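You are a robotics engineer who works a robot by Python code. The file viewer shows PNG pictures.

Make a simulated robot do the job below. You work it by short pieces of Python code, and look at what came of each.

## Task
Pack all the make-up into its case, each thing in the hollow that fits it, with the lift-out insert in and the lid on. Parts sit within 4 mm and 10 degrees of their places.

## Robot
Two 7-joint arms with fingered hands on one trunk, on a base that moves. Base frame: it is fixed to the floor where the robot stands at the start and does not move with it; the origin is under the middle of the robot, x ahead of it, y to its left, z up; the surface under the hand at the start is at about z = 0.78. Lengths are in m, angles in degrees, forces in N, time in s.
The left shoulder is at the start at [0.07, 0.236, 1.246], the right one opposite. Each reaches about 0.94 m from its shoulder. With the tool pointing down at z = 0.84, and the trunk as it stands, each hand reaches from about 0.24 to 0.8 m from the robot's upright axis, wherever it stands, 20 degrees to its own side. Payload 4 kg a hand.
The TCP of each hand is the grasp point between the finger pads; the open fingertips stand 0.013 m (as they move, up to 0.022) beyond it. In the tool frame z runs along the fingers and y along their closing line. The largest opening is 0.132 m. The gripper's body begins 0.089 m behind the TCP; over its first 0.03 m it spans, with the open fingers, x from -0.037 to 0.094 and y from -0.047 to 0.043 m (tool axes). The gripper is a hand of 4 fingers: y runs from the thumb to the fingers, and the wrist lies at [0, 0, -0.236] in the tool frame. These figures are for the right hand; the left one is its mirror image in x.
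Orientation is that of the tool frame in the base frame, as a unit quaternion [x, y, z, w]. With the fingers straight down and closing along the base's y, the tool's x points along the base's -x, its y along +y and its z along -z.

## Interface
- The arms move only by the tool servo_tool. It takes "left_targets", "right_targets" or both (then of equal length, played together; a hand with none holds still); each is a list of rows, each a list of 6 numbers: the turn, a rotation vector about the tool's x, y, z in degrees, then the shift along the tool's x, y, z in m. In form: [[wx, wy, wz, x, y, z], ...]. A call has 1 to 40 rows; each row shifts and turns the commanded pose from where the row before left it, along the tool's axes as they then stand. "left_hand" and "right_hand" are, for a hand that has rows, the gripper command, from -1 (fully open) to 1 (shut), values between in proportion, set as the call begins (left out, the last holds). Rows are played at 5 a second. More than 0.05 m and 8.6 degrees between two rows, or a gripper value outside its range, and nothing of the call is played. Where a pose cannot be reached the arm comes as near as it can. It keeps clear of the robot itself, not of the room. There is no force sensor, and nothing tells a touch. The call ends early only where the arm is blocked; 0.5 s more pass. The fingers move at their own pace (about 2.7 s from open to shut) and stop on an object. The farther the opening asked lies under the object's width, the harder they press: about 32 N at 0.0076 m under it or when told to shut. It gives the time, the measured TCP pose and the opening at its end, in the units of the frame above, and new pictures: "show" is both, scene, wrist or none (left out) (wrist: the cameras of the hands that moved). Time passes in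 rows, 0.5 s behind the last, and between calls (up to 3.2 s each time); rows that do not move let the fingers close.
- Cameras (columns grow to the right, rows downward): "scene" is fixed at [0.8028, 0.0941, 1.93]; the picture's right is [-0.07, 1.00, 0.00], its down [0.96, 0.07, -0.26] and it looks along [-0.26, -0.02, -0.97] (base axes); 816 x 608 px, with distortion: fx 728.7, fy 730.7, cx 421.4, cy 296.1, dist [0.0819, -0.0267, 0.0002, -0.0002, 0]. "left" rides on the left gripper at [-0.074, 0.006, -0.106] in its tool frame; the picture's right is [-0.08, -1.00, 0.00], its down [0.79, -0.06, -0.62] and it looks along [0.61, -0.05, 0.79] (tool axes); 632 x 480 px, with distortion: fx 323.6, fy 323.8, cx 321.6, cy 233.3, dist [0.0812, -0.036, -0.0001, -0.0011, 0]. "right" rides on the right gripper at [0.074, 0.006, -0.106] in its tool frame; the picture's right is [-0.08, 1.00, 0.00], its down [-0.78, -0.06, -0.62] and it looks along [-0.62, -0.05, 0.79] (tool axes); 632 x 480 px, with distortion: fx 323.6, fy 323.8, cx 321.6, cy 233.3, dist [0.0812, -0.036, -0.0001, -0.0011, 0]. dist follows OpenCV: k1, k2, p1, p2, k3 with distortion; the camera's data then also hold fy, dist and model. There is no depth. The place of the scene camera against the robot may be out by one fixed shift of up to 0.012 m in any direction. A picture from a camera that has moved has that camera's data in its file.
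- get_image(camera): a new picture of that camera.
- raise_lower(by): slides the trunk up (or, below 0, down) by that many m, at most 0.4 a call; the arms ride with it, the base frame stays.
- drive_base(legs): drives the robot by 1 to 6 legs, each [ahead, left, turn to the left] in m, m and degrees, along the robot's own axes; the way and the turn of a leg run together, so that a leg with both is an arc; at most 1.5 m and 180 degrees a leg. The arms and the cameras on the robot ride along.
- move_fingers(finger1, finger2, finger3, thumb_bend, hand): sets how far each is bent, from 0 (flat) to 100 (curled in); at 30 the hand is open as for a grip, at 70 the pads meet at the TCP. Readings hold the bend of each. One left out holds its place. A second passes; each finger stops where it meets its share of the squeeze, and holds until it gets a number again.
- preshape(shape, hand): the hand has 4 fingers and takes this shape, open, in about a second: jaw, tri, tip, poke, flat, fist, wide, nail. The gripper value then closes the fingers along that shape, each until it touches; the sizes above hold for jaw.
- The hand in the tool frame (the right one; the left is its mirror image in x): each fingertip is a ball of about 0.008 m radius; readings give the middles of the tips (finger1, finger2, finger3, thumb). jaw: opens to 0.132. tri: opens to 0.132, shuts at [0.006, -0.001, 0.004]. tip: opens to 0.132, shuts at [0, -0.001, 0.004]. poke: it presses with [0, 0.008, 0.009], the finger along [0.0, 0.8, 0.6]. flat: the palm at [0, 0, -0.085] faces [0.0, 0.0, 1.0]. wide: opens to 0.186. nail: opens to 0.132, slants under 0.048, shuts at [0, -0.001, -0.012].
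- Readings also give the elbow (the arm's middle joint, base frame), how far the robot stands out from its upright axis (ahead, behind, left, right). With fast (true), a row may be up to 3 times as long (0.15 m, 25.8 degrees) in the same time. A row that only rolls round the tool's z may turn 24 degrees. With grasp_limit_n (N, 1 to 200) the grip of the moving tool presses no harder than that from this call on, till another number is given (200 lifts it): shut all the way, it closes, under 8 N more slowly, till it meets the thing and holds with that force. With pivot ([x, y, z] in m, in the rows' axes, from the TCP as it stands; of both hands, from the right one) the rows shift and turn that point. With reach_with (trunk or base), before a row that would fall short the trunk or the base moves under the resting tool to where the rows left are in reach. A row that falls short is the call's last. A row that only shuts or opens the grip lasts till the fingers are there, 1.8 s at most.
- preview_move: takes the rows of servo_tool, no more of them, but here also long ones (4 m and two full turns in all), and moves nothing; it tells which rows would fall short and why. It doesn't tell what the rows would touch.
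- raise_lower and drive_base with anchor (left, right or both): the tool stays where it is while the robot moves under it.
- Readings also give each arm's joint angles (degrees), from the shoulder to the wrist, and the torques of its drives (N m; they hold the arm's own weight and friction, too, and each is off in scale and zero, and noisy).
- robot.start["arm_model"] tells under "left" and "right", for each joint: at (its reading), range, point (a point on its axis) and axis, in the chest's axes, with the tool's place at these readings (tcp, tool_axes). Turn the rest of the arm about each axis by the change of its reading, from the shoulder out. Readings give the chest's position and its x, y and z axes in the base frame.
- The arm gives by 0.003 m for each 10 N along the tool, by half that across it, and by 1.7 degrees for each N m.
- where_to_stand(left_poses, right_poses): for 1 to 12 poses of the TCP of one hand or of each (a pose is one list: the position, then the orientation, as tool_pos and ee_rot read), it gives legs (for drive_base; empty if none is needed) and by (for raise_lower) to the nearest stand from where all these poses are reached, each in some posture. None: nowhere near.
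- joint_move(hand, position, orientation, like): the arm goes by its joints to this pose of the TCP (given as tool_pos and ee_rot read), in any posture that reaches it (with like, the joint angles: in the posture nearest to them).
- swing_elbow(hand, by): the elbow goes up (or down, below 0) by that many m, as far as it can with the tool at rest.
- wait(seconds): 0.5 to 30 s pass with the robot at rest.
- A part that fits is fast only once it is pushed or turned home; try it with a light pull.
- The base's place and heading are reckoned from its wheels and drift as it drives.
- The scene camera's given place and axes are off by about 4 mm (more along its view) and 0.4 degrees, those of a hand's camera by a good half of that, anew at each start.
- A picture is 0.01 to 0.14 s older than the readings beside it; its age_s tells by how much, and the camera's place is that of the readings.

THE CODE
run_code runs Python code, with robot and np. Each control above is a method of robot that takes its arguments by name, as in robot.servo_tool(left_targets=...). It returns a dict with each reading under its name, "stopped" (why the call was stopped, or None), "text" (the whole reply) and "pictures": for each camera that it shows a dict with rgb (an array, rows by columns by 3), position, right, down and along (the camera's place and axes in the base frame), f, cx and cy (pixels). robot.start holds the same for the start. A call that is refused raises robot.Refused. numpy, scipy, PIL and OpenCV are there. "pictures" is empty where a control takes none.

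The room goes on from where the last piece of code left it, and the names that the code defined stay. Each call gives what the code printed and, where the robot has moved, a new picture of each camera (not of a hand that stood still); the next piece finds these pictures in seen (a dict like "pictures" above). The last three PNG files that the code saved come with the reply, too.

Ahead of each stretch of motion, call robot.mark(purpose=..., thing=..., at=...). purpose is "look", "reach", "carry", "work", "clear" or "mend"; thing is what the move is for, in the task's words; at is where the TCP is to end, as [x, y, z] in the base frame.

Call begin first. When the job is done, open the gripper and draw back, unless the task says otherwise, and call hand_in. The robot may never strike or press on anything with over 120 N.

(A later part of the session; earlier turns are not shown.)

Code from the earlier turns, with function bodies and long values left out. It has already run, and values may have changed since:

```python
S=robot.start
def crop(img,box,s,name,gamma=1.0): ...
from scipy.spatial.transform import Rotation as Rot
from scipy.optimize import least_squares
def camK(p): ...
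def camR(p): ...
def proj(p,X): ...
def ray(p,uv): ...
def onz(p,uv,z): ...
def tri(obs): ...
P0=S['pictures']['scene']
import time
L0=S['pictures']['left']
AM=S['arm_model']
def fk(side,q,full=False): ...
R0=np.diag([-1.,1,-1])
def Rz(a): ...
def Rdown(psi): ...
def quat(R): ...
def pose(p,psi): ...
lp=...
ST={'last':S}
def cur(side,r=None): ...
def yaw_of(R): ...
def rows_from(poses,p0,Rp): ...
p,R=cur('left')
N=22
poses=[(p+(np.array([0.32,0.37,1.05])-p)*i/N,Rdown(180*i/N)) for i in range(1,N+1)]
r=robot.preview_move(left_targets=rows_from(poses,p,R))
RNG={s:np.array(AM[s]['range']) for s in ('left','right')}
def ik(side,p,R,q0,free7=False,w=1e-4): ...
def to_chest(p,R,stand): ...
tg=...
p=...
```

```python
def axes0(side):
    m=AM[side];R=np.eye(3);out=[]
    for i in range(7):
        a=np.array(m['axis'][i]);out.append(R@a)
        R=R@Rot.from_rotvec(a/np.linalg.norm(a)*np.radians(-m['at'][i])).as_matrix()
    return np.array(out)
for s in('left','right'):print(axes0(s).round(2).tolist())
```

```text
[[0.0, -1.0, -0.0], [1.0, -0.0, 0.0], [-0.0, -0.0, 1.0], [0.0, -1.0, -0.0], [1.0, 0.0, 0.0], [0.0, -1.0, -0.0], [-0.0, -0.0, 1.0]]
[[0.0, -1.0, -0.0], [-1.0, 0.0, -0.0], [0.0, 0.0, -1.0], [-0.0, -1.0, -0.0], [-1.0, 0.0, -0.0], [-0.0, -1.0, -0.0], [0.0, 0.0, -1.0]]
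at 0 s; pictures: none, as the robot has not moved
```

```python
def Rax(a,deg):
    a=np.array(a,float);K=np.array([[0,-a[2],a[1]],[a[2],0,-a[0]],[-a[1],a[0],0]]);t=np.radians(deg)
    return np.eye(3)+np.sin(t)*K+(1-np.cos(t))*K@K
def allik(side,p,R,step=3):
    sg=1 if side=='left' else -1
    Sh=np.array([0.0666,0.2335 if sg>0 else -0.2375,0.0005])
    W=p-0.2363*R[:,2]-Sh;d=R[:,2];D=np.linalg.norm(W)
    E=np.array([0.0323,0,-0.3473]);F=np.array([-0.0306,0,-0.2803]);G=np.array([0,0,-0.0785])
    out=[]
    for q5 in np.arange(-84,84.1,step):
        R5=Rax([sg,0,0],q5);v=F+R5@G
        # |E+Ry(-q4) v|=D
        c=(D*D-E@E-v@v)/2
        A=E[0]*v[0]+E[2]*v[2];B=-E[0]*v[2]+E[2]*v[0]
        h=np.hypot(A,B)
        if abs(c)>h: continue
        for s4 in(1,-1):
            q4=np.degrees(np.arctan2(B,A)+s4*np.arccos(c/h))
            if not 2<=q4<=144: continue
            R4=Rax([0,-1,0],q4);w=E+R4@v;M=R4@R5;u=M.T@w
            # dir = Ry(-q6)(0,0,-1) = (sin q6,0,-cos q6)
            A2,B2=-u[2],u[0];h2=np.hypot(A2,B2);c2=W@d
            if abs(c2)>h2: continue
            for s6 in(1,-1):
                q6=(np.degrees(np.arctan2(B2,A2)+s6*np.arccos(c2/h2))+180)%360-180
                if abs(q6)>115: continue
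                R6=Rax([0,-1,0],q6);dd=M@R6@[0,0,-1]
                def fr(a,b):
                    a=a/np.linalg.norm(a);c=np.cross(a,b);c/=np.linalg.norm(c);return np.c_[a,c,np.cross(a,c)]
                Rs=fr(W,d)@fr(w,dd).T
                e=Rot.from_matrix(Rs).as_euler('YXZ',degrees=True)
                for a,b,g in[e,(e[0]+180,180-e[1],e[2]+180)]:
                    q1,q2,q3=[(x+180)%360-180 for x in(-a,sg*b,sg*g)]
                    if q2<-100:q2+=360
                    if -66<=q1<=170 and -23<=q2<=147 and abs(q3)<=147:
                        Rt=Rs@M@R6@np.array([[0,1,0],[1,0,0],[0,0,-1.]])
                        X=Rt.T@R;q7=-sg*np.degrees(np.arctan2(X[1,0],X[0,0]))
                        q=np.array([q1,q2,q3,q4,q5,q6,q7])
                        mg=np.min(np.minimum(q-RNG[side][:,0],RNG[side][:,1]-q)[:6])
                        out.append((mg,q,Sh+Rs@E))
    return out
T,Rt=fk('left',AM['left']['at'])
o=allik('left',T,Rt);o.sort(key=lambda x:-x[0]);print(o[0],fk('left',o[0][1]))
import itertools
res=[]
for x,y,h,dz in itertools.product([0,0.04,0.08],[0.0,0.05,0.1],[-10,-20,-30,-40,-50],[-0.1,-0.05,0.0]):
    ms=[]
    for k,p in tg.items():
        if k=='lid':continue
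        o=allik('left',*to_chest(p,Rdown(180),(x,y,h,dz)),step=6)
        ms.append(max([a[0] for a in o],default=-1))
    res.append((min(ms),(x,y,h,dz),np.round(ms).tolist()))
res.sort(key=lambda a:-a[0])
for a in res[:25]:print(a)
```

```text
(np.float64(10.342571115979638), array([  10.40646217,  126.32209696,    1.73269436,  133.65742888,
        -72.        ,   33.97136938, -133.58630819]), array([0.06105389, 0.51274109, 0.20943596])) (array([ 0.33151514,  0.40243706, -0.14414854]), array([[-9.99984642e-01, -1.24057423e-04,  7.01441030e-03],
       [-1.06644060e-04,  9.99995068e-01,  3.89252924e-03],
       [-7.01462999e-03,  3.89214881e-03, -9.99979713e-01]]))
(np.float64(7.439263806941881), (0, 0.05, -20, 0.0), [26.0, 13.0, 28.0, 15.0, 7.0, 15.0, 17.0, 18.0, 11.0, 26.0])
(np.float64(6.369292571119587), (0.04, 0.0, -10, 0.0), [26.0, 17.0, 30.0, 15.0, 8.0, 11.0, 12.0, 15.0, 6.0, 24.0])
(np.float64(6.365307701272229), (0, 0.1, -20, 0.0), [26.0, 13.0, 23.0, 14.0, 6.0, 9.0, 10.0, 24.0, 18.0, 26.0])
(np.float64(6.194839474147102), (0, 0.05, -10, -0.1), [9.0, 13.0, 25.0, 14.0, 12.0, 6.0, 8.0, 19.0, 18.0, 24.0])
(np.float64(5.866493331897857), (0, 0.05, -20, -0.05), [22.0, 8.0, 24.0, 11.0, 6.0, 16.0, 18.0, 14.0, 10.0, 27.0])
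(np.float64(5.725090725248464), (0, 0.05, -20, -0.1), [16.0, 6.0, 22.0, 7.0, 6.0, 17.0, 18.0, 12.0, 10.0, 28.0])
(np.float64(5.443532903100333), (0.04, 0.0, -10, -0.05), [23.0, 11.0, 27.0, 11.0, 6.0, 11.0, 13.0, 11.0, 5.0, 25.0])
(np.float64(4.7431234901319215), (0, 0.1, -20, -0.05), [20.0, 12.0, 19.0, 10.0, 5.0, 9.0, 11.0, 21.0, 17.0, 27.0])
(np.float64(4.599570341010349), (0, 0.1, -20, -0.1), [15.0, 12.0, 17.0, 6.0, 5.0, 10.0, 11.0, 18.0, 17.0, 27.0])
(np.float64(4.437673175875858), (0.04, 0.05, -10, 0.0), [25.0, 12.0, 25.0, 14.0, 6.0, 4.0, 6.0, 21.0, 13.0, 23.0])
(np.float64(4.408871243804214), (0.04, 0.05, -10, -0.05), [21.0, 12.0, 21.0, 9.0, 4.0, 5.0, 6.0, 17.0, 12.0, 24.0])
(np.float64(4.264654695178166), (0.04, 0.05, -10, -0.1), [17.0, 8.0, 19.0, 6.0, 4.0, 5.0, 7.0, 14.0, 12.0, 25.0])
(np.float64(3.905905157043975), (0, 0.0, -20, -0.1), [20.0, 10.0, 28.0, 10.0, 8.0, 23.0, 24.0, 6.0, 4.0, 24.0])
(np.float64(3.340994361110262), (0, 0.0, -20, -0.05), [23.0, 8.0, 30.0, 13.0, 8.0, 21.0, 24.0, 9.0, 3.0, 22.0])
(np.float64(2.3198847446069237), (0, 0.05, -30, 0.0), [24.0, 19.0, 27.0, 11.0, 3.0, 24.0, 25.0, 12.0, 2.0, 21.0])
(np.float64(0.8975604367400649), (0, 0.05, -30, -0.05), [18.0, 21.0, 23.0, 6.0, 1.0, 24.0, 26.0, 7.0, 1.0, 22.0])
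(np.float64(0.7784219927958702), (0.04, 0.0, -10, -0.1), [19.0, 1.0, 24.0, 8.0, 6.0, 12.0, 15.0, 7.0, 6.0, 26.0])
(np.float64(0.7456605491061055), (0, 0.05, -30, -0.1), [14.0, 21.0, 20.0, 3.0, 1.0, 25.0, 27.0, 3.0, 2.0, 23.0])
(np.float64(0.6757734196811498), (0, 0.1, -30, 0.0), [24.0, 21.0, 21.0, 9.0, 1.0, 18.0, 20.0, 18.0, 9.0, 24.0])
(np.float64(0.5300891502835725), (0.08, 0.0, -10, 0.0), [24.0, 18.0, 25.0, 9.0, 1.0, 8.0, 10.0, 10.0, 1.0, 19.0])
(np.float64(0.0), (0.04, 0.05, -20, 0.0), [22.0, 19.0, 23.0, 9.0, 0.0, 13.0, 15.0, 14.0, 5.0, 24.0])
(-1, (0, 0.0, -10, -0.1), [-1.0, 12.0, 29.0, 15.0, 14.0, 13.0, 16.0, 13.0, 12.0, 30.0])
(-1, (0, 0.0, -10, -0.05), [-1.0, 17.0, 31.0, 18.0, 14.0, 12.0, 15.0, 16.0, 12.0, 30.0])
(-1, (0, 0.0, -10, 0.0), [-1.0, 21.0, 36.0, 17.0, 15.0, 12.0, 14.0, 20.0, 13.0, 28.0])
(-1, (0, 0.0, -20, 0.0), [-1.0, 15.0, 34.0, 18.0, 10.0, 21.0, 23.0, 13.0, 5.0, 22.0])
at 0 s; pictures: none, as the robot has not moved
```

```python
res=[]
for x,y,h,dz in itertools.product([0,0.03],[0.2,0.28,0.36,0.44,0.52],[10,20,30,40],[-0.1,0.0]):
    ms=[]
    for k,p in tg.items():
        if k=='lid':continue
        o=allik('right',*to_chest(p,Rdown(0),(x,y,h,dz)),step=6)
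        ms.append(max([a[0] for a in o],default=-1))
    res.append((round(min(ms),1),(x,y,h,dz),np.round(ms).tolist()))
res.sort(key=lambda a:-a[0])
print(list(tg))
for a in res[:20]:print(a)
```

```text
['hexp', 'hexpUp', 'polish', 'lip', 'lipUp', 'pent', 'pentUp', 'sq', 'sqUp', 'insUp', 'lid']
(np.float64(10.5), (0, 0.52, 10, -0.1), [20.0, 10.0, 23.0, 13.0, 12.0, 38.0, 30.0, 23.0, 22.0, 29.0])
(np.float64(7.5), (0, 0.44, 20, 0.0), [26.0, 13.0, 24.0, 15.0, 7.0, 37.0, 35.0, 18.0, 9.0, 28.0])
(np.float64(7.5), (0.03, 0.52, 10, 0.0), [25.0, 12.0, 23.0, 15.0, 7.0, 39.0, 36.0, 25.0, 18.0, 36.0])
(np.float64(7.2), (0.03, 0.44, 10, -0.1), [19.0, 8.0, 24.0, 10.0, 8.0, 38.0, 30.0, 9.0, 7.0, 27.0])
(np.float64(6.2), (0, 0.52, 20, 0.0), [26.0, 13.0, 20.0, 14.0, 6.0, 39.0, 30.0, 28.0, 21.0, 32.0])
(np.float64(4.4), (0, 0.52, 20, -0.1), [17.0, 9.0, 14.0, 6.0, 4.0, 31.0, 23.0, 21.0, 20.0, 25.0])
(np.float64(1.9), (0.03, 0.44, 20, 0.0), [25.0, 16.0, 24.0, 10.0, 2.0, 40.0, 33.0, 14.0, 5.0, 24.0])
(np.float64(0.9), (0.03, 0.52, 10, -0.1), [15.0, 1.0, 18.0, 7.0, 6.0, 36.0, 29.0, 19.0, 18.0, 29.0])
(np.float64(0.5), (0, 0.52, 30, 0.0), [18.0, 18.0, 14.0, 9.0, 1.0, 42.0, 30.0, 28.0, 21.0, 28.0])
(np.float64(0.4), (0.03, 0.52, 20, 0.0), [19.0, 18.0, 17.0, 9.0, 0.0, 40.0, 30.0, 24.0, 17.0, 31.0])
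(np.float64(0.3), (0, 0.44, 30, 0.0), [23.0, 18.0, 20.0, 9.0, 0.0, 36.0, 27.0, 17.0, 9.0, 29.0])
(-1, (0, 0.2, 10, -0.1), [-1.0, -1.0, 0.0, 24.0, 26.0, 7.0, 5.0, 3.0, 1.0, 10.0])
(-1, (0, 0.2, 10, 0.0), [-1.0, -1.0, -1.0, 24.0, 24.0, 15.0, 6.0, 11.0, 2.0, 7.0])
(-1, (0, 0.2, 20, -0.1), [-1.0, -1.0, 13.0, 24.0, 24.0, 4.0, 2.0, -1.0, -1.0, 4.0])
(-1, (0, 0.2, 20, 0.0), [-1.0, -1.0, 12.0, 24.0, 24.0, 12.0, 3.0, 5.0, -1.0, 1.0])
(-1, (0, 0.2, 30, -0.1), [-1.0, 15.0, 24.0, 23.0, 21.0, 3.0, 2.0, -1.0, -1.0, -1.0])
(-1, (0, 0.2, 30, 0.0), [-1.0, -1.0, 24.0, 24.0, 23.0, 12.0, 2.0, -1.0, -1.0, -1.0])
(-1, (0, 0.2, 40, -0.1), [19.0, 2.0, 23.0, 14.0, 13.0, 6.0, 4.0, -1.0, -1.0, -1.0])
(-1, (0, 0.2, 40, 0.0), [-1.0, 18.0, 24.0, 20.0, 14.0, 13.0, 5.0, -1.0, -1.0, -1.0])
(-1, (0, 0.28, 10, -0.1), [-1.0, -1.0, 14.0, 24.0, 25.0, 17.0, 15.0, 2.0, 1.0, 14.0])
at 0 s; pictures: none, as the robot has not moved
```

```python
tg2=dict(tg);tg2.pop('lid');tg2.update({'ins':(0.696,0.028,0.82),'insLift':(0.66,0.02,0.93),'masc':(0.752,0.24,0.80),'powder':(0.49,0.242,0.80),'bigc':(0.469,0.022,0.82),'sqIns':(0.36,0.03,0.87),'found':(0.78,0.326,0.83),'blackUp':(0.79,0.35,0.90),'polishUp':(0.446,0.468,0.92)})
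res=[]
for x,y,h,dz in itertools.product([0,0.02],[0.46,0.50,0.54],[5,10,15,20],[-0.1,-0.05,0.0]):
    ms=[]
    for k,p in tg2.items():
        o=allik('right',*to_chest(p,Rdown(0),(x,y,h,dz)),step=4)
        ms.append(max([a[0] for a in o],default=-1))
        if ms[-1]<0:break
    res.append((round(min(ms),1),(x,y,h,dz),np.round(ms).astype(int).tolist()))
res.sort(key=lambda a:-a[0])
print(list(tg2))
for a in res[:14]:print(a)
def emu(path,stand):
    x,y,h,dz=stand
    ps=[(Rz(-h)@(np.array(p)-[x,y,dz]),Rz(-h)@Rdown(psi)) for p,psi in path]
    r=robot.preview_move(right_targets=rows_from(ps,*cur('right')))
    return r['text']
st=res[0][1]
print(emu([((0.47,0.45,1.0),10),((0.446,0.468,0.92),10),((0.446,0.468,0.83),10),((0.446,0.468,0.92),10),((0.46,-0.03,0.95),84),((0.46,-0.03,0.83),84),((0.46,-0.03,0.95),84),((0.78,0.39,0.92),0),((0.797,0.406,0.83),0),((0.78,0.39,0.92),0),((0.443,-0.198,0.95),84),((0.443,-0.198,0.83),84),((0.443,-0.198,0.95),84),((0.438,0.304,0.93),0),((0.438,0.304,0.83),0)],st))
```

```text
['hexp', 'hexpUp', 'polish', 'lip', 'lipUp', 'pent', 'pentUp', 'sq', 'sqUp', 'insUp', 'ins', 'insLift', 'masc', 'powder', 'bigc', 'sqIns', 'found', 'blackUp', 'polishUp']
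(np.float64(11.9), (0, 0.54, 10, -0.05), [15, 14, 22, 16, 12, 36, 32, 28, 24, 32, 23, 20, 23, 16, 33, 24, 22, 18, 20])
(np.float64(11.7), (0, 0.54, 10, -0.1), [20, 12, 21, 13, 12, 39, 28, 26, 25, 28, 16, 19, 16, 20, 30, 22, 18, 14, 19])
(np.float64(11.7), (0.02, 0.54, 5, -0.05), [12, 14, 24, 16, 12, 36, 35, 27, 23, 33, 23, 19, 23, 17, 32, 22, 22, 18, 20])
(np.float64(11.0), (0.02, 0.5, 5, -0.1), [15, 11, 24, 14, 12, 36, 32, 19, 18, 29, 16, 20, 13, 16, 28, 15, 17, 15, 24])
(np.float64(9.8), (0, 0.54, 15, 0.0), [26, 15, 21, 16, 10, 40, 33, 31, 24, 35, 26, 22, 28, 20, 40, 26, 25, 21, 17])
(np.float64(9.7), (0, 0.5, 15, 0.0), [21, 16, 23, 17, 10, 37, 36, 26, 18, 36, 20, 24, 25, 20, 38, 20, 25, 20, 21])
(np.float64(9.7), (0.02, 0.5, 10, 0.0), [19, 17, 24, 17, 10, 39, 36, 24, 17, 36, 20, 23, 24, 20, 36, 19, 25, 20, 21])
(np.float64(9.5), (0.02, 0.54, 10, 0.0), [26, 15, 22, 17, 10, 41, 36, 29, 23, 36, 25, 21, 27, 20, 38, 24, 26, 20, 18])
(np.float64(9.3), (0, 0.5, 10, -0.1), [18, 9, 24, 13, 12, 39, 30, 20, 19, 29, 16, 20, 13, 16, 29, 16, 18, 14, 23])
(np.float64(9.1), (0.02, 0.46, 10, -0.05), [20, 15, 24, 14, 9, 36, 34, 16, 11, 30, 20, 23, 18, 19, 30, 10, 22, 17, 24])
(np.float64(8.9), (0, 0.46, 15, -0.05), [23, 13, 24, 14, 9, 39, 32, 17, 12, 32, 20, 24, 18, 16, 32, 12, 21, 16, 23])
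(np.float64(8.1), (0, 0.54, 15, -0.05), [22, 12, 20, 12, 8, 40, 29, 27, 23, 31, 18, 23, 16, 22, 35, 23, 21, 17, 16])
(np.float64(8.0), (0, 0.5, 15, -0.05), [22, 14, 22, 13, 8, 40, 32, 22, 17, 32, 20, 24, 17, 16, 34, 17, 22, 14, 19])
(np.float64(8.0), (0.02, 0.5, 10, -0.05), [23, 11, 24, 13, 8, 36, 33, 20, 16, 32, 20, 23, 18, 16, 33, 16, 22, 14, 20])
right hand would fall short: row 5, 6, 7, 8, 9, 10, 11, 12, 13, 14, 15 (row 5: joint 3, 5 at its end (1 is at the shoulder); short by 0.233 m and 35.0 degrees; another posture of the arm reaches the last pose; with reach_with the robot looks for a place from which the rows are in reach)
right fingertips at the last pose, as now bent (base frame): [[0.379, -0.232, 0.875], [0.401, -0.236, 0.875], [0.424, -0.24, 0.875], [0.375, -0.383, 0.876]]
at 0 s; pictures: scene
```

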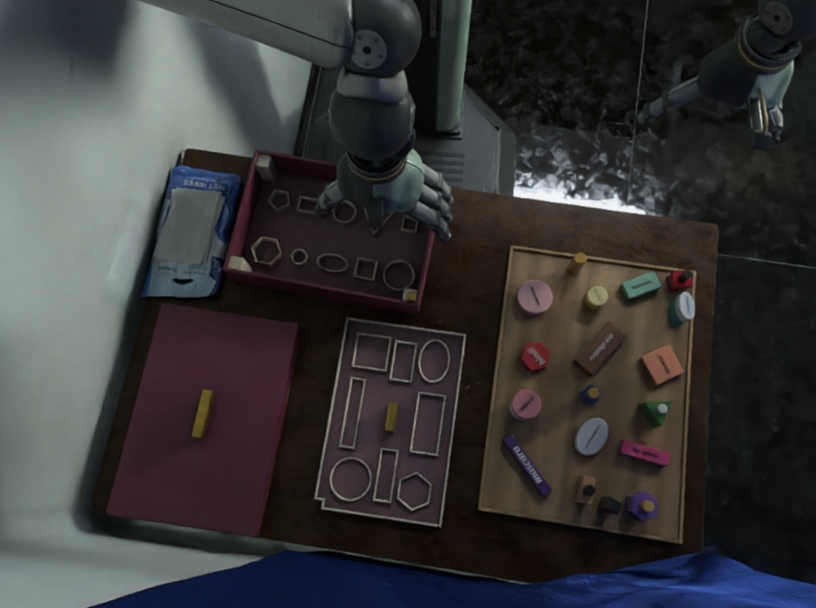

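```python
np.set_printoptions(suppress=True,linewidth=160)
for k in ['hexp','lipUp','polish','pent','sq','insUp']:
    o=allik('right',*to_chest(tg2[k],Rdown(0),(0,0.5,15,0)),step=12)
    print(k)
    for mg,q,e in sorted(o,key=lambda a:(a[1][1]>90,a[1][5])): print('   ',int(mg),q.round(0),e.round(2))
```

```text
hexp
    20 [ 64.   4.   2.  23.   0. -86. -80.] [ 0.39 -0.27 -0.13]
    18 [ 65.   6.   2.  20. -12. -85. -69.] [ 0.39 -0.27 -0.12]
    18 [ 65.   3.   3.  20.  12. -85. -91.] [ 0.39 -0.26 -0.12]
lipUp
    0 [ 103.   67. -105.  134.  -84.    1.   81.] [ 0.23 -0.54  0.03]
    9 [ 123.   62. -131.  134.  -72.    3.   82.] [ 0.23 -0.53  0.08]
    9 [-57. 118.  49. 134. -72.   3.  82.] [ 0.23 -0.53  0.08]
    9 [-44. 126.  32. 135. -60.   5.  84.] [ 0.24 -0.51  0.14]
    8 [-37. 134.  20. 135. -48.   7.  85.] [ 0.24 -0.48  0.18]
    2 [-34. 144.  11. 136. -36.   8.  87.] [ 0.25 -0.44  0.22]
polish
    0 [ 77.  36. -94. 114. -84. -14.  92.] [ 0.36 -0.42 -0.07]
    12 [  90.   34. -110.  116.  -72.   -9.   95.] [ 0.37 -0.41 -0.01]
    22 [ 101.   30. -124.  117.  -60.   -4.   98.] [ 0.38 -0.39  0.04]
    10 [ 109.   23. -137.  118.  -48.   -0.  102.] [ 0.38 -0.35  0.09]
    0 [ 116.   15. -147.  119.  -36.    2.  106.] [ 0.38 -0.31  0.13]
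pent
    0 [  12.   26.   86.   85.  -24. -115. -139.] [ 0.13 -0.42 -0.29]
    0 [  -0.   29.   70.   85.   24. -115. -170.] [ 0.08 -0.43 -0.29]
    1 [   8.   26.   82.   86.  -12. -114. -147.] [ 0.11 -0.42 -0.29]
    1 [   2.   27.   74.   86.   12. -114. -162.] [ 0.09 -0.42 -0.29]
    1 [   5.   27.   78.   87.    0. -114. -154.] [ 0.1  -0.42 -0.29]
    0 [-64.  64.  63.  72. -84. -10. -26.] [-0.04 -0.56 -0.07]
    0 [ 74.  45. 104.  72.  84. -10.  77.] [ 0.28 -0.5  -0.07]
    12 [ 89.  47. 109.  76.  72.   3.  71.] [ 0.28 -0.51 -0.02]
    24 [101.  50. 113.  80.  60.  13.  64.] [ 0.27 -0.52  0.03]
    32 [113.  53. 115.  82.  48.  19.  56.] [ 0.24 -0.53  0.06]
    31 [125.  55. 116.  84.  36.  24.  48.] [ 0.22 -0.54  0.09]
    31 [136.  58. 116.  85.  24.  27.  41.] [ 0.19 -0.55  0.11]
    22 [147.  60. 115.  86.  12.  28.  33.] [ 0.16 -0.55  0.12]
    11 [159.  63. 114.  87.   0.  29.  26.] [ 0.13 -0.56  0.12]
    0 [ 116.  116. -117.   72.  -84.  -10.  -26.] [-0.04 -0.56 -0.07]
    12 [  93.  112. -111.   76.  -72.    3.  -20.] [-0.03 -0.57 -0.02]
    24 [  68.  110. -100.   80.  -60.   13.  -12.] [-0.02 -0.58  0.03]
    36 [ 44. 110. -89.  82. -48.  19.  -5.] [ 0.01 -0.58  0.06]
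    36 [ 23. 111. -80.  84. -36.  24.   3.] [ 0.03 -0.57  0.09]
    10 [-55. 125. -64.  84.  36.  24.  48.] [ 0.22 -0.54  0.09]
    34 [  6. 113. -74.  85. -24.  27.  10.] [ 0.06 -0.57  0.11]
    21 [-44. 122. -64.  85.  24.  27.  41.] [ 0.19 -0.55  0.11]
    31 [ -8. 115. -69.  86. -12.  28.  18.] [ 0.1  -0.56  0.12]
    27 [-33. 120. -65.  86.  12.  28.  33.] [ 0.16 -0.55  0.12]
    29 [-21. 117. -66.  87.   0.  29.  26.] [ 0.13 -0.56  0.12]
sq
    0 [-65.  66.  55. 115. -84. -14.  18.] [-0.03 -0.56 -0.07]
    0 [ 80.   8. 103. 115.  84. -14.  71.] [ 0.4  -0.32 -0.07]
    12 [ 90.  11. 110. 117.  72.  -9.  68.] [ 0.4  -0.34 -0.01]
    24 [100.  15. 116. 118.  60.  -5.  65.] [ 0.39 -0.36  0.04]
    25 [109.  20. 122. 119.  48.  -1.  61.] [ 0.37 -0.38  0.09]
    20 [118.  26. 126. 120.  36.   2.  57.] [ 0.34 -0.41  0.13]
    1 [168.  59. 132. 120. -24.   3.  36.] [ 0.12 -0.55  0.15]
    16 [127.  32. 130. 120.  24.   3.  53.] [ 0.3  -0.44  0.15]
    12 [156.  52. 134. 121. -12.   4.  40.] [ 0.17 -0.52  0.17]
    14 [136.  38. 133. 121.  12.   4.  49.] [ 0.26 -0.47  0.17]
    12 [145.  45. 134. 121.   0.   5.  45.] [ 0.22 -0.5   0.18]
    0 [ 115.  114. -125.  115.  -84.  -14.   18.] [-0.03 -0.56 -0.07]
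    12 [  90.  109. -110.  117.  -72.   -9.   21.] [-0.02 -0.58 -0.01]
    24 [ 58. 108. -88. 118. -60.  -5.  24.] [ 0.   -0.58  0.04]
    25 [ 27. 110. -67. 119. -48.  -1.  28.] [ 0.04 -0.57  0.09]
    24 [  4. 115. -54. 120. -36.   2.  32.] [ 0.08 -0.56  0.13]
    23 [-12. 121. -48. 120. -24.   3.  36.] [ 0.12 -0.55  0.15]
    18 [-24. 128. -46. 121. -12.   4.  40.] [ 0.17 -0.52  0.17]
    5 [-44. 142. -47. 121.  12.   4.  49.] [ 0.26 -0.47  0.17]
    12 [-35. 135. -46. 121.   0.   5.  45.] [ 0.22 -0.5   0.18]
insUp
    0 [106.  24.  87. 100.  84.  14.  70.] [ 0.36 -0.41  0.09]
    12 [116.  23.  92. 102.  72.  21.  67.] [ 0.34 -0.4   0.14]
    24 [125.  23.  97. 104.  60.  26.  63.] [ 0.32 -0.4   0.17]
    35 [134.  24. 102. 106.  48.  30.  58.] [ 0.29 -0.41  0.21]
    27 [142.  25. 106. 107.  36.  33.  53.] [ 0.26 -0.41  0.23]
    20 [150.  27. 110. 108.  24.  35.  48.] [ 0.22 -0.42  0.25]
    12 [157.  30. 114. 108.  12.  36.  43.] [ 0.19 -0.44  0.26]
    5 [164.  33. 117. 108.   0.  36.  38.] [ 0.15 -0.45  0.26]
    0 [ 52. 115. -58. 100. -84.  14.   5.] [-0.02 -0.56  0.09]
    12 [ 37. 120. -54. 102. -72.  21.   9.] [-0.01 -0.55  0.14]
    21 [ 25. 126. -52. 104. -60.  26.  13.] [ 0.01 -0.53  0.17]
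    15 [ 15. 131. -53. 106. -48.  30.  17.] [ 0.03 -0.52  0.21]
    11 [  7. 136. -55. 107. -36.  33.  22.] [ 0.06 -0.5   0.23]
    6 [ -1. 140. -57. 108. -24.  35.  27.] [ 0.09 -0.48  0.25]
    2 [ -8. 144. -60. 108. -12.  36.  32.] [ 0.12 -0.46  0.26]
at 0 s; pictures: none, as the robot has not moved
```

```python
from functools import lru_cache
from scipy.interpolate import RegularGridInterpolator
t0=time.time()
# table of best margin in the natural family, tool down, by (radius, azimuth outward, height of TCP under the shoulder)
rs=np.arange(0.16,0.73,0.03);azs=np.arange(-80,91,10);hs=np.arange(-0.64,-0.15,0.06)
TA=np.zeros((len(rs),len(azs),len(hs)));TB=TA.copy()
for i,r_ in enumerate(rs):
  for j,a in enumerate(azs):
    for k,h in enumerate(hs):
        p=np.array([0.0666+r_*np.cos(np.radians(a)),0.2335+r_*np.sin(np.radians(a)),h])
        o=allik('left',p,R0,step=7)
        TA[i,j,k]=max([m for m,q,e in o if q[1]<88 and q[2]<25 and q[4]<=7],default=-10)
        TB[i,j,k]=max([m for m,q,e in o if q[1]>92 and abs(q[2])<90],default=-10)
print(time.time()-t0)
for k in (2,4,5):
    print('h',hs[k],'az',azs)
    for i in range(0,len(rs),2): print(round(rs[i],2),' '.join('%3d'%x for x in TA[i,:,k]),' | ',' '.join('%3d'%x for x in TB[i,4:,k]))
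```

```text
31.990469694137573
h -0.5200000000000001 az [-80 -70 -60 -50 -40 -30 -20 -10   0  10  20  30  40  50  60  70  80  90]
0.16  10  10  10  10  10  10  10  10  10  10  10  10  10  10   7 -10 -10 -10  |  -10 -10 -10 -10 -10 -10 -10 -10 -10 -10   8   8   8   8
0.22  14  14  15  16  16  16  16  16  16  16  16  16  16  14 -10 -10 -10 -10  |  -10 -10 -10 -10 -10 -10 -10 -10 -10  15  15  14  14  14
0.28  11  11  15  21  21  21  21  21  23  24  24  24  24  18 -10 -10 -10 -10  |  -10 -10 -10 -10 -10 -10 -10 -10   1  23  23  22  22  22
0.34   9   9  14  21  21  21  22  23  24  26  28  28  28  24 -10 -10 -10 -10  |  -10 -10 -10 -10 -10 -10 -10 -10   2  20  32  31  31  31
0.4  10  10  10  16  22  22  23  24  26  27  28  28  28  28  14 -10 -10 -10  |  -10 -10 -10 -10 -10 -10 -10 -10   0   9  42  42  41  39
0.46  11  12  12  13  20  23  24  25  26  28  28  28  28  28  27 -10 -10 -10  |  -10 -10 -10 -10 -10 -10 -10 -10 -10   1  25  49  44  41
0.52   1   2   4   6  14  21  23  24  25  27  28  28  28  28  30  21 -10 -10  |  -10 -10 -10 -10 -10 -10 -10 -10 -10 -10   0  36  48  46
0.58 -10 -10 -10 -10   3  10  19  22  28  28  28  28  28  28  29  35  28 -10  |  -10 -10 -10 -10 -10 -10 -10 -10 -10 -10 -10 -10  10  53
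0.64 -10 -10 -10 -10 -10   1   9  17  24  26  26  26  20   4   7  12  23  26  |  -10 -10 -10 -10 -10 -10 -10 -10 -10 -10 -10 -10 -10 -10
0.7 -10 -10 -10 -10 -10 -10 -10 -10 -10 -10 -10 -10 -10 -10 -10 -10 -10 -10  |  -10 -10 -10 -10 -10 -10 -10 -10 -10 -10 -10 -10 -10 -10
h -0.40000000000000024 az [-80 -70 -60 -50 -40 -30 -20 -10   0  10  20  30  40  50  60  70  80  90]
0.16 -10 -10 -10 -10 -10 -10 -10 -10 -10 -10 -10 -10 -10 -10 -10 -10 -10 -10  |  -10 -10 -10 -10 -10 -10 -10 -10 -10 -10 -10 -10 -10 -10
0.22   0   0   0   0   0   0   0   0   0   0   0   0 -10 -10 -10 -10 -10 -10  |  -10 -10 -10 -10 -10 -10 -10 -10 -10 -10 -10 -10 -10 -10
0.28   0   7  10  10  10  10  10  10  10  10  10   7 -10 -10 -10 -10 -10 -10  |  -10 -10 -10 -10   2   8   9   9  10   9   9   9   8   8
0.34 -10   4  12  20  20  20  20  20  20  16  14  14   0 -10 -10 -10 -10 -10  |  -10 -10 -10 -10   1   8  15  20  20  20  20  19  18  18
0.4 -10   0   8  16  23  23  21  21  21  19  14  14   7 -10 -10 -10 -10 -10  |  -10 -10 -10 -10 -10   6  12  20  31  31  31  31  24  20
0.46 -10 -10   4  13  20  23  21  21  21  21  17  14  14   7 -10 -10 -10 -10  |  -10 -10 -10 -10 -10   2   7  14  23  35  35  35  28  23
0.52 -10 -10 -10   7  14  21  21  21  21  21  19  15  14  14 -10 -10 -10 -10  |  -10 -10 -10 -10 -10 -10   3   8  14  25  36  37  34  28
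0.58 -10 -10 -10 -10   7  14  21  21  21  20  19  16  14  14  14 -10 -10 -10  |  -10 -10 -10 -10 -10 -10 -10   1   4  11  23  41  40  35
0.64 -10 -10 -10 -10 -10   2  12  19  21  21  21  21  14  14  14  14  14  14  |  -10 -10 -10 -10 -10 -10 -10 -10 -10 -10   0  11  40  45
0.7 -10 -10 -10 -10 -10 -10 -10 -10 -10 -10 -10 -10 -10 -10 -10 -10 -10 -10  |  -10 -10 -10 -10 -10 -10 -10 -10 -10 -10 -10 -10 -10 -10
h -0.3400000000000003 az [-80 -70 -60 -50 -40 -30 -20 -10   0  10  20  30  40  50  60  70  80  90]
0.16 -10 -10 -10 -10 -10 -10 -10 -10 -10 -10 -10 -10 -10 -10 -10 -10 -10 -10  |  -10 -10 -10 -10 -10 -10 -10 -10 -10 -10 -10 -10 -10 -10
0.22 -10 -10 -10 -10 -10 -10 -10 -10 -10 -10 -10 -10 -10 -10 -10 -10 -10 -10  |  -10 -10 -10 -10 -10 -10 -10 -10 -10 -10 -10 -10 -10 -10
0.28 -10   5   5   5   5   5   5   5   5   5   5   0 -10 -10 -10 -10 -10 -10  |  -10 -10 -10   2   4   4   4   5   5   5   5   4   4   3
0.34 -10   5  14  16  16  16  16  16  16  14   8   2 -10 -10 -10 -10 -10 -10  |  -10 -10 -10   0   8  15  16  16  16  16  16  16  14   7
0.4 -10   0   9  17  25  24  21  21  18  14  14   7 -10 -10 -10 -10 -10 -10  |  -10 -10 -10 -10   5  10  18  27  27  27  27  25  18  10
0.46 -10 -10   5  13  21  24  21  21  19  14  14   7   4 -10 -10 -10 -10 -10  |  -10 -10 -10 -10   0   6  13  21  28  29  30  28  23  15
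0.52 -10 -10 -10   7  15  22  21  21  19  15  14  14   7   0 -10 -10 -10 -10  |  -10 -10 -10 -10 -10   1   8  15  24  29  32  32  28  21
0.58 -10 -10 -10 -10   7  15  21  19  17  14  14  14  10   7   0 -10 -10 -10  |  -10 -10 -10 -10 -10 -10   1   7  14  22  33  35  34  29
0.64 -10 -10 -10 -10 -10   1  11  14  14  14  12  11   9   7   7   7 -10 -10  |  -10 -10 -10 -10 -10 -10 -10 -10   2   6  14  28  41  40
0.7 -10 -10 -10 -10 -10 -10   4  13  14  14  14  14  14  14   3 -10 -10   3  |  -10 -10 -10 -10 -10 -10 -10 -10 -10 -10 -10 -10 -10 -10
at 0 s; pictures: none, as the robot has not moved
```

```python
IA=RegularGridInterpolator((rs,azs,hs),TA,bounds_error=False,fill_value=-10)
IB=RegularGridInterpolator((rs,azs,hs),TB,bounds_error=False,fill_value=-10)
def marg(side,pts,stand,I=None):
    I=I or IA
    x,y,h,dz=stand;c=(np.array(pts)-[x,y,1.2449+dz])@Rz(h)
    if side=='right':c[:,1]*=-1
    d=c[:,:2]-[0.0666,0.2335]
    return I(np.c_[np.hypot(*d.T),np.degrees(np.arctan2(d[:,1],d[:,0])),c[:,2]])
tg2['polishUp']=(0.446,0.468,0.90);tg2['lipUp']=(0.438,0.304,0.90);tg2['teal']=(0.501,0.469,0.90);tg2['green']=(0.461,0.411,0.88);tg2['hexpUp']=(0.79,0.40,0.88)
pts=list(tg2.values());print(list(tg2))
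for side in('left','right'):
  for xm in (0.0,0.03,0.08,0.14):
    res=[]
    for y,h,dz in itertools.product(np.arange(-0.0,0.8,0.02),np.arange(-40,41,2.5),np.arange(-0.1,0.21,0.025)):
        m=marg(side,pts,(xm,y,h,dz));res.append((round(m.min(),1),(xm,round(y,2),float(h),round(dz,3)),m.round().astype(int).tolist()))
    res.sort(key=lambda a:-a[0])
    for a in res[:2]:print(side,str(a).replace('np.float64',''))
```

```text
['hexp', 'hexpUp', 'polish', 'lip', 'lipUp', 'pent', 'pentUp', 'sq', 'sqUp', 'insUp', 'ins', 'insLift', 'masc', 'powder', 'bigc', 'sqIns', 'found', 'blackUp', 'polishUp', 'teal', 'green']
left ((3.0), (0.0, (0.16), -27.5, (0.15)), [4, 28, 28, 30, 20, 5, 7, 25, 22, 22, 21, 21, 25, 30, 28, 22, 25, 28, 3, 17, 25])
left ((2.9), (0.0, (0.18), -30.0, (0.175)), [4, 25, 33, 33, 23, 3, 6, 27, 22, 22, 11, 23, 18, 33, 28, 24, 22, 32, 9, 25, 28])
left ((6.1), (0.03, (0.12), -22.5, (0.175)), [6, 27, 34, 32, 22, 6, 7, 25, 21, 22, 20, 22, 25, 33, 28, 22, 25, 33, 11, 27, 28])
left ((5.7), (0.03, (0.14), -25.0, (0.175)), [15, 30, 31, 31, 21, 6, 6, 25, 21, 22, 21, 22, 28, 33, 28, 22, 29, 32, 7, 25, 27])
left ((7.3), (0.08, (0.04), -12.5, (0.175)), [10, 30, 37, 31, 21, 12, 7, 23, 19, 20, 26, 23, 32, 33, 27, 21, 30, 32, 13, 28, 29])
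left ((6.9), (0.08, (0.06), -15.0, (0.175)), [21, 31, 33, 30, 19, 11, 7, 23, 19, 20, 27, 23, 35, 33, 27, 21, 34, 30, 7, 27, 27])
left ((5.3), (0.14, (0.06), -10.0, (0.175)), [35, 30, 30, 26, 14, 9, 5, 23, 17, 13, 27, 23, 33, 33, 24, 20, 33, 28, 8, 24, 24])
left ((5.3), (0.14, (0.06), -7.5, (0.175)), [34, 31, 35, 26, 15, 8, 5, 23, 17, 11, 24, 23, 33, 33, 24, 19, 34, 27, 19, 27, 25])
right ((-10.0), (0.0, (-0.0), -40.0, (-0.1)), [-10, -10, -10, -10, -10, 18, 21, -10, -9, -10, -10, -10, -10, -10, -10, -10, -10, -10, -10, -10, -10])
right ((-10.0), (0.0, (-0.0), -40.0, (-0.075)), [-10, -10, -10, -10, -10, 18, 20, -10, -9, 3, -10, -10, -10, -10, -10, -10, -10, -10, -10, -10, -10])
right ((-7.6), (0.03, (0.62), 2.5, (0.075)), [-6, 6, 22, 24, 17, 19, 7, 15, -7, -8, -7, 21, -1, 28, 26, -4, 1, 7, 21, 21, 21])
right ((-8.9), (0.03, (0.6), 2.5, (0.075)), [-6, 6, 22, 24, 17, 27, 3, 16, -9, -8, -4, 19, 4, 28, 26, -2, 2, 7, 21, 21, 21])
right ((-3.2), (0.08, (0.6), -7.5, (0.075)), [-3, 10, 21, 23, 19, 24, 9, 23, -2, -1, 1, 20, 16, 28, 26, 14, 6, 14, 21, 22, 21])
right ((-3.4), (0.08, (0.62), -7.5, (0.075)), [-2, 12, 22, 23, 18, 21, 10, 23, -1, 1, -3, 21, 11, 28, 26, 12, 6, 14, 21, 21, 21])
right ((4.3), (0.14, (0.62), -12.5, (0.125)), [4, 16, 22, 25, 19, 24, 16, 31, 6, 8, 5, 22, 22, 28, 31, 24, 15, 20, 20, 21, 21])
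right ((2.9), (0.14, (0.6), -7.5, (0.175)), [3, 18, 25, 29, 23, 32, 21, 42, 12, 6, 8, 26, 16, 33, 37, 28, 18, 24, 21, 22, 23])
at 0 s; pictures: none, as the robot has not moved
```

```python
def emuM(path,stand):
    x,y,h,dz=stand
    ps=[]
    for p,psi in path:
        c=Rz(-h)@(np.array(p)-[x,y,dz]);c[1]*=-1
        ps.append((c,Rdown(180-(psi-h))))
    r=robot.preview_move(right_targets=rows_from(ps,*cur('right')))
    return r['text'].split('\n')[0][:230]
def trip(a,b,psa=130,psb=84):
    return [((a[0],a[1],0.90),psa),((a[0],a[1],0.815),psa),((a[0],a[1],0.90),psa),((b[0],b[1]+0.1,0.945),psb),((b[0],b[1],0.945),psb),((b[0],b[1],0.825),psb),((b[0],b[1],0.945),psb)]
T1=trip((0.797,0.406),(0.443,-0.198))+trip((0.639,0.332),(0.354,-0.188))
T2=trip((0.446,0.468),(0.463,-0.032))+trip((0.501,0.469),(0.457,-0.089))+trip((0.438,0.304),(0.449,-0.143))[:3]
T3=trip((0.799,0.356),(0.38,0.031))+[((0.696,0.028,0.92),84),((0.696,0.028,0.82),84),((0.696,0.028,0.93),84),((0.41,-0.08,0.96),170)]
for st in [(0.03,0.12,-22.5,0.175),(0.03,0.14,-25,0.175),(0.02,0.14,-27,0.15),(0.03,0.12,-25,0.2),(0.02,0.10,-25,0.15),(0.02,0.12,-28,0.15)]:
    print(st)
    for T in(T1,T2,T3): 
        try: print('   ',emuM(T,st))
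        except Exception as e: print('   ',str(e)[:100])
```

```text
(0.03, 0.12, -22.5, 0.175)
    right hand would fall short: row 2, 6 (row 2: joint 3 at its end (1 is at the shoulder); short by 0.041 m and 0.0 degrees; another posture of the arm reaches the last pose; with reach_with the robot looks for a place from which th
    every row is in reach
    right hand would fall short: row 2 (row 2: joint 3 at its end (1 is at the shoulder); short by 0.037 m and 0.0 degrees; another posture of the arm reaches the last pose; with reach_with the robot looks for a place from which the r
(0.03, 0.14, -25, 0.175)
    right hand would fall short: row 2, 6, 7, 13 (row 2: joint 3 at its end (1 is at the shoulder); short by 0.022 m and 0.0 degrees; another posture of the arm reaches the last pose; with reach_with the robot looks for a place from w
    every row is in reach
    right hand would fall short: row 2 (row 2: joint 3 at its end (1 is at the shoulder); short by 0.017 m and 0.0 degrees; another posture of the arm reaches the last pose; with reach_with the robot looks for a place from which the r
(0.02, 0.14, -27, 0.15)
    right hand would fall short: row 2, 6 (row 2: joint 3 at its end (1 is at the shoulder); short by 0.006 m and 0.0 degrees; another posture of the arm reaches the last pose; with reach_with the robot looks for a place from which th
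    every row is in reach
    every row is in reach
(0.03, 0.12, -25, 0.2)
    right hand would fall short: row 2, 3, 6 (row 2: joint 3 at its end (1 is at the shoulder); short by 0.049 m and 0.0 degrees; another posture of the arm reaches the last pose; with reach_with the robot looks for a place from which
    every row is in reach
    right hand would fall short: row 2 (row 2: joint 3 at its end (1 is at the shoulder); short by 0.042 m and 0.0 degrees; another posture of the arm reaches the last pose; with reach_with the robot looks for a place from which the r
(0.02, 0.1, -25, 0.15)
    right hand would fall short: row 2 (row 2: joint 3 at its end (1 is at the shoulder); short by 0.031 m and 0.0 degrees; another posture of the arm reaches the last pose; with reach_with the robot looks for a place from which the r
    every row is in reach
    right hand would fall short: row 2 (row 2: joint 3 at its end (1 is at the shoulder); short by 0.019 m and 0.0 degrees; another posture of the arm reaches the last pose; with reach_with the robot looks for a place from which the r
(0.02, 0.12, -28, 0.15)
    every row is in reach
    every row is in reach
    every row is in reach
at 0 s; pictures: scene
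```

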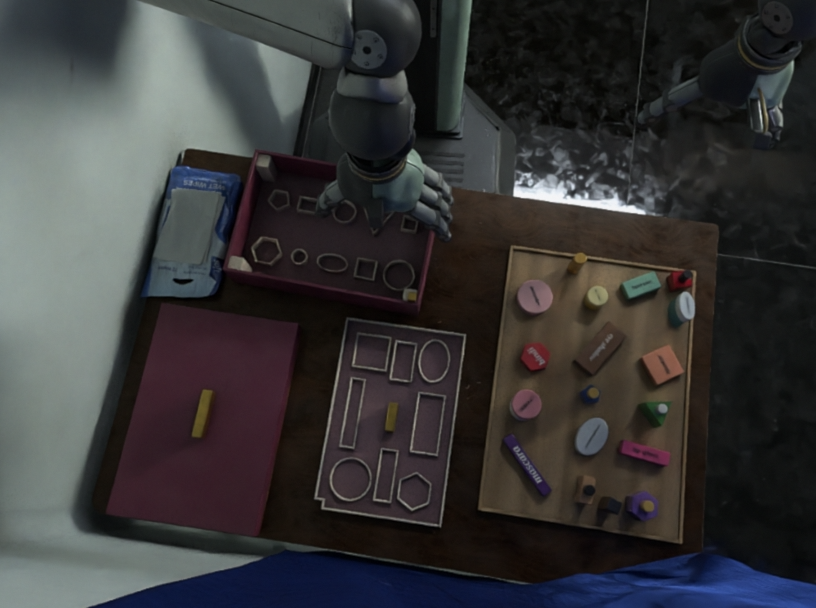

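```python
T1m=trip((0.812,0.412),(0.443,-0.213))+trip((0.639,0.332),(0.354,-0.203))
T2m=trip((0.44,0.483),(0.463,-0.032))+trip((0.501,0.484),(0.457,-0.089))+trip((0.423,0.304),(0.449,-0.143))[:3]
for st in [(0.02,0.12,-28,0.15),(0.02,0.11,-29,0.14),(0.03,0.11,-28,0.15),(0.03,0.10,-27,0.14),(0.04,0.09,-25,0.15),(0.06,0.07,-20,0.15),(0.03,0.11,-28,0.12)]:
    print(st,[emuM(T,st).replace('right hand would fall short','')[:110] for T in(T1m,T2m,T3)])
def simj(side,qa,qb,n=10):
    qa=np.array(qa,float);qb=np.array(qb,float);A=fk(side,qa)[0];B=fk(side,qb)[0]
    for t in np.linspace(0,1,n+1):
        T,Rt,pts=fk(side,qa+(qb-qa)*t,True);u=(B-A)/np.linalg.norm(B-A);dv=np.linalg.norm(np.cross(T-A,u))
        print(round(t,1),'tcp',T.round(2),'wrist',pts[5].round(2),'elbow',pts[3].round(2),'dev',round(dv,2))
simj('right',AM['right']['at'],[-48,3,0,95,0,-47,0])
```

```text
(0.02, 0.12, -28, 0.15) [': row 2 (row 2: joint 3 at its end (1 is at the shoulder); short by 0.041 m and 0.0 degrees; another posture o', 'every row is in reach', 'every row is in reach']
(0.02, 0.11, -29, 0.14) [': row 2 (row 2: joint 3 at its end (1 is at the shoulder); short by 0.028 m and 0.0 degrees; another posture o', ': row 1 (row 1: joint 4, 5 at its end (1 is at the shoulder); short by 0.321 m and 9.0 degrees; another postur', 'every row is in reach']
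(0.03, 0.11, -28, 0.15) [': row 2 (row 2: joint 3 at its end (1 is at the shoulder); short by 0.02 m and 0.0 degrees; another posture of', 'every row is in reach', 'every row is in reach']
(0.03, 0.1, -27, 0.14) [': row 2 (row 2: joint 3 at its end (1 is at the shoulder); short by 0.022 m and 0.0 degrees; another posture o', 'every row is in reach', 'every row is in reach']
(0.04, 0.09, -25, 0.15) [': row 2 (row 2: joint 3 at its end (1 is at the shoulder); short by 0.025 m and 0.0 degrees; another posture o', 'every row is in reach', 'every row is in reach']
(0.06, 0.07, -20, 0.15) [': row 2 (row 2: joint 3 at its end (1 is at the shoulder); short by 0.021 m and 0.0 degrees; another posture o', 'every row is in reach', 'every row is in reach']
(0.03, 0.11, -28, 0.12) ['every row is in reach', ': row 1 (row 1: joint 4, 5 at its end (1 is at the shoulder); short by 0.337 m and 10.0 degrees; another postu', 'every row is in reach']
0.0 tcp [ 0.48  0.01 -0.14] wrist [0.48 0.01 0.1 ] elbow [ 0.37 -0.26  0.18] dev 0.0
0.1 tcp [ 0.44  0.11 -0.2 ] wrist [0.47 0.05 0.03] elbow [ 0.4  -0.25  0.09] dev 0.11
0.2 tcp [ 0.41  0.2  -0.21] wrist [ 0.47  0.07 -0.03] elbow [ 0.42 -0.25 -0.01] dev 0.21
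0.3 tcp [ 0.4   0.26 -0.21] wrist [ 0.46  0.07 -0.08] elbow [ 0.4  -0.25 -0.11] dev 0.27
0.4 tcp [ 0.42  0.29 -0.2 ] wrist [ 0.46  0.07 -0.13] elbow [ 0.36 -0.25 -0.19] dev 0.29
0.5 tcp [ 0.48  0.28 -0.23] wrist [ 0.46  0.04 -0.19] elbow [ 0.29 -0.25 -0.27] dev 0.28
0.6 tcp [ 0.53  0.22 -0.31] wrist [ 0.44  0.01 -0.26] elbow [ 0.21 -0.25 -0.32] dev 0.27
0.7 tcp [ 0.54  0.13 -0.44] wrist [ 0.4  -0.05 -0.35] elbow [ 0.11 -0.25 -0.35] dev 0.28
0.8 tcp [ 0.46  0.01 -0.59] wrist [ 0.33 -0.11 -0.44] elbow [ 0.01 -0.25 -0.34] dev 0.27
0.9 tcp [ 0.3  -0.13 -0.71] wrist [ 0.21 -0.18 -0.5 ] elbow [-0.09 -0.25 -0.31] dev 0.18
1.0 tcp [ 0.07 -0.26 -0.76] wrist [ 0.07 -0.25 -0.52] elbow [-0.17 -0.26 -0.26] dev 0.0
at 0 s; pictures: scene
```

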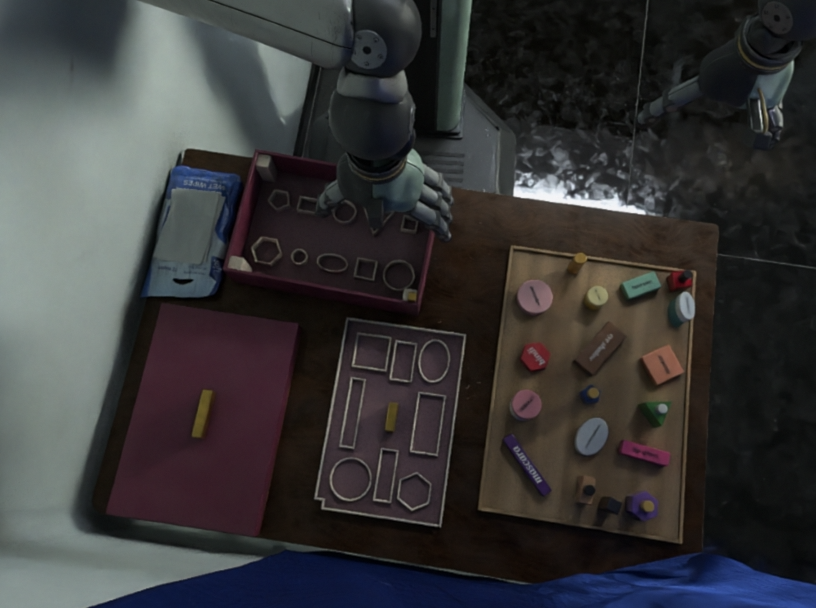

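```python
qr0=np.array(AM['right']['at'])
for qb in ([-42,4,0,136,0,-94,0],[-42,6,-15,136,-15,-94,0]):
    simj('right',qr0,qb,8);print()
qm=[45,8,-45,125,-65,-62,60]
simj('right',qr0,qm,6);print();simj('right',qm,[-42,4,0,136,0,-94,60],6)
```

```text
0.0 tcp [ 0.48  0.01 -0.14] wrist [0.48 0.01 0.1 ] elbow [ 0.37 -0.26  0.18] dev 0.0
0.1 tcp [ 0.43  0.13 -0.21] wrist [0.45 0.05 0.01] elbow [ 0.41 -0.25  0.07] dev 0.15
0.2 tcp [ 0.38  0.23 -0.2 ] wrist [ 0.41  0.07 -0.03] elbow [ 0.41 -0.25 -0.05] dev 0.25
0.4 tcp [ 0.38  0.29 -0.15] wrist [ 0.39  0.07 -0.06] elbow [ 0.38 -0.25 -0.16] dev 0.28
0.5 tcp [ 0.44  0.26 -0.13] wrist [ 0.38  0.04 -0.08] elbow [ 0.3  -0.25 -0.26] dev 0.22
0.6 tcp [ 0.52  0.17 -0.19] wrist [ 0.38 -0.01 -0.13] elbow [ 0.2  -0.25 -0.32] dev 0.15
0.8 tcp [ 0.52  0.02 -0.32] wrist [ 0.36 -0.09 -0.19] elbow [ 0.09 -0.25 -0.35] dev 0.15
0.9 tcp [ 0.42 -0.13 -0.45] wrist [ 0.3  -0.16 -0.25] elbow [-0.03 -0.26 -0.33] dev 0.13
1.0 tcp [ 0.22 -0.26 -0.52] wrist [ 0.22 -0.24 -0.28] elbow [-0.14 -0.26 -0.28] dev 0.0

0.0 tcp [ 0.48  0.01 -0.14] wrist [0.48 0.01 0.1 ] elbow [ 0.37 -0.26  0.18] dev 0.0
0.1 tcp [ 0.43  0.11 -0.22] wrist [0.45 0.05 0.  ] elbow [ 0.41 -0.25  0.07] dev 0.12
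0.2 tcp [ 0.37  0.2  -0.25] wrist [ 0.41  0.07 -0.06] elbow [ 0.41 -0.25 -0.05] dev 0.23
0.4 tcp [ 0.35  0.26 -0.23] wrist [ 0.37  0.07 -0.1 ] elbow [ 0.37 -0.25 -0.16] dev 0.29
0.5 tcp [ 0.38  0.27 -0.21] wrist [ 0.35  0.05 -0.12] elbow [ 0.3  -0.25 -0.26] dev 0.28
0.6 tcp [ 0.42  0.22 -0.25] wrist [ 0.33  0.02 -0.16] elbow [ 0.2  -0.26 -0.32] dev 0.23
0.8 tcp [ 0.43  0.12 -0.34] wrist [ 0.31 -0.03 -0.2 ] elbow [ 0.09 -0.26 -0.35] dev 0.18
0.9 tcp [ 0.35 -0.01 -0.45] wrist [ 0.26 -0.09 -0.25] elbow [-0.03 -0.26 -0.33] dev 0.12
1.0 tcp [ 0.19 -0.13 -0.52] wrist [ 0.2  -0.15 -0.28] elbow [-0.14 -0.27 -0.28] dev 0.0

0.0 tcp [ 0.48  0.01 -0.14] wrist [0.48 0.01 0.1 ] elbow [ 0.37 -0.26  0.18] dev 0.0
0.2 tcp [ 0.46  0.07 -0.19] wrist [0.45 0.04 0.04] elbow [ 0.4  -0.26  0.11] dev 0.06
0.3 tcp [ 0.44  0.14 -0.21] wrist [0.42 0.05 0.01] elbow [ 0.41 -0.26  0.04] dev 0.09
0.5 tcp [ 0.43  0.19 -0.2 ] wrist [ 0.39  0.05 -0.01] elbow [ 0.41 -0.26 -0.03] dev 0.1
0.7 tcp [ 0.43  0.22 -0.17] wrist [ 0.37  0.05 -0.02] elbow [ 0.4  -0.26 -0.1 ] dev 0.08
0.8 tcp [ 0.46  0.21 -0.14] wrist [ 0.35  0.03 -0.03] elbow [ 0.37 -0.26 -0.17] dev 0.04
1.0 tcp [ 0.49  0.16 -0.13] wrist [ 0.35 -0.   -0.04] elbow [ 0.33 -0.26 -0.23] dev 0.0

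0.0 tcp [ 0.49  0.16 -0.13] wrist [ 0.35 -0.   -0.04] elbow [ 0.33 -0.26 -0.23] dev 0.0
0.2 tcp [ 0.51  0.12 -0.16] wrist [ 0.35 -0.02 -0.07] elbow [ 0.26 -0.26 -0.29] dev 0.04
0.3 tcp [ 0.52  0.06 -0.22] wrist [ 0.35 -0.05 -0.11] elbow [ 0.19 -0.26 -0.33] dev 0.09
0.5 tcp [ 0.51 -0.02 -0.31] wrist [ 0.35 -0.09 -0.15] elbow [ 0.11 -0.26 -0.35] dev 0.12
0.7 tcp [ 0.45 -0.1  -0.4 ] wrist [ 0.32 -0.14 -0.2 ] elbow [ 0.02 -0.26 -0.34] dev 0.12
0.8 tcp [ 0.35 -0.18 -0.48] wrist [ 0.28 -0.19 -0.25] elbow [-0.06 -0.26 -0.32] dev 0.08
1.0 tcp [ 0.22 -0.26 -0.52] wrist [ 0.22 -0.24 -0.28] elbow [-0.14 -0.26 -0.28] dev 0.0
at 0 s; pictures: none, as the robot has not moved
```

```python
from scipy.optimize import minimize
qb=np.array([-36,2,-3,140,0,-104,-85.])
def cost(x):
    qm=np.r_[x,0];c=0
    for a,b in((qr0,qm),(qm,qb)):
        A=fk('right',a)[0];B=fk('right',b)[0]
        for t in np.linspace(0,1,9):
            T,Rt,pts=fk('right',a+(b-a)*t,True)
            c+=np.sum((T-(A+(B-A)*t))**2)+20*max(0,T[1]-0.08)**2+50*max(0,-0.29-pts[3][1])**2+50*max(0,-0.44-T[2])**2*(T[0]>0.28)+0.02*(1+Rt[2,2])
    return c
lo,hi=RNG['right'][:6].T
s=minimize(cost,[55,8,-50,115,-75,-60],bounds=list(zip(lo+4,hi-4)),method='Powell',options={'maxiter':8})
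qm=np.r_[s.x,0].round();print(qm)
simj('right',qr0,qm,6);print();simj('right',qm,qb,8)
qL=np.array([100,50,-110,131,-76,0,75.])
pc=np.array([0.345,0.25,1.0-1.395])
for mg,q,e in allik('left',pc,Rdown(175),step=6):print(int(mg),q.round(),e.round(2))
```

```text
[ 39.  14. -68. 114. -80. -94.   0.]
0.0 tcp [ 0.48  0.01 -0.14] wrist [0.48 0.01 0.1 ] elbow [ 0.37 -0.26  0.18] dev 0.0
0.2 tcp [ 0.5   0.03 -0.21] wrist [0.47 0.02 0.02] elbow [ 0.4  -0.26  0.1 ] dev 0.02
0.3 tcp [ 0.51  0.06 -0.27] wrist [ 0.45  0.02 -0.05] elbow [ 0.41 -0.27  0.02] dev 0.04
0.5 tcp [ 0.51  0.08 -0.31] wrist [ 0.42  0.03 -0.1 ] elbow [ 0.41 -0.27 -0.06] dev 0.06
0.7 tcp [ 0.51  0.09 -0.34] wrist [ 0.39  0.02 -0.15] elbow [ 0.39 -0.28 -0.13] dev 0.06
0.8 tcp [ 0.51  0.07 -0.36] wrist [ 0.35  0.02 -0.19] elbow [ 0.35 -0.29 -0.2 ] dev 0.04
1.0 tcp [ 0.49  0.04 -0.37] wrist [ 0.31  0.01 -0.22] elbow [ 0.29 -0.29 -0.26] dev 0.0

0.0 tcp [ 0.49  0.04 -0.37] wrist [ 0.31  0.01 -0.22] elbow [ 0.29 -0.29 -0.26] dev 0.0
0.1 tcp [ 0.47  0.05 -0.37] wrist [ 0.3   0.02 -0.21] elbow [ 0.25 -0.29 -0.29] dev 0.02
0.2 tcp [ 0.45  0.04 -0.37] wrist [ 0.3   0.01 -0.2 ] elbow [ 0.21 -0.28 -0.32] dev 0.03
0.4 tcp [ 0.44  0.02 -0.38] wrist [ 0.3  -0.01 -0.19] elbow [ 0.16 -0.27 -0.34] dev 0.03
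0.5 tcp [ 0.42 -0.01 -0.4 ] wrist [ 0.31 -0.03 -0.19] elbow [ 0.1  -0.27 -0.35] dev 0.02
0.6 tcp [ 0.4  -0.06 -0.42] wrist [ 0.31 -0.07 -0.2 ] elbow [ 0.05 -0.26 -0.35] dev 0.01
0.8 tcp [ 0.36 -0.11 -0.44] wrist [ 0.3  -0.12 -0.21] elbow [-0.01 -0.26 -0.34] dev 0.01
0.9 tcp [ 0.31 -0.17 -0.46] wrist [ 0.28 -0.17 -0.23] elbow [-0.06 -0.25 -0.32] dev 0.01
1.0 tcp [ 0.24 -0.22 -0.48] wrist [ 0.24 -0.23 -0.24] elbow [-0.11 -0.25 -0.3 ] dev 0.0
0 [ 77.  60. -93. 134. -84. -15.  69.] [ 0.26  0.52 -0.05]
6 [  87.   59. -105.  134.  -78.  -13.   69.] [ 0.27  0.51 -0.02]
9 [  96.   57. -117.  135.  -72.  -12.   70.] [0.28 0.51 0.01]
9 [ 104.   54. -127.  135.  -66.  -11.   71.] [0.29 0.5  0.04]
8 [ 110.   51. -135.  135.  -60.  -10.   71.] [0.3  0.49 0.06]
4 [ 116.   47. -143.  135.  -54.  -10.   72.] [0.3  0.47 0.09]
1 [-64. 133.  37. 135. -54. -10.  72.] [0.3  0.47 0.09]
5 [-60. 137.  31. 136. -48.  -9.  73.] [0.31 0.46 0.11]
4 [-57. 142.  25. 136. -42.  -8.  74.] [0.32 0.44 0.13]
0 [-55. 147.  21. 136. -36.  -7.  75.] [0.33 0.41 0.15]
at 0 s; pictures: none, as the robot has not moved
```

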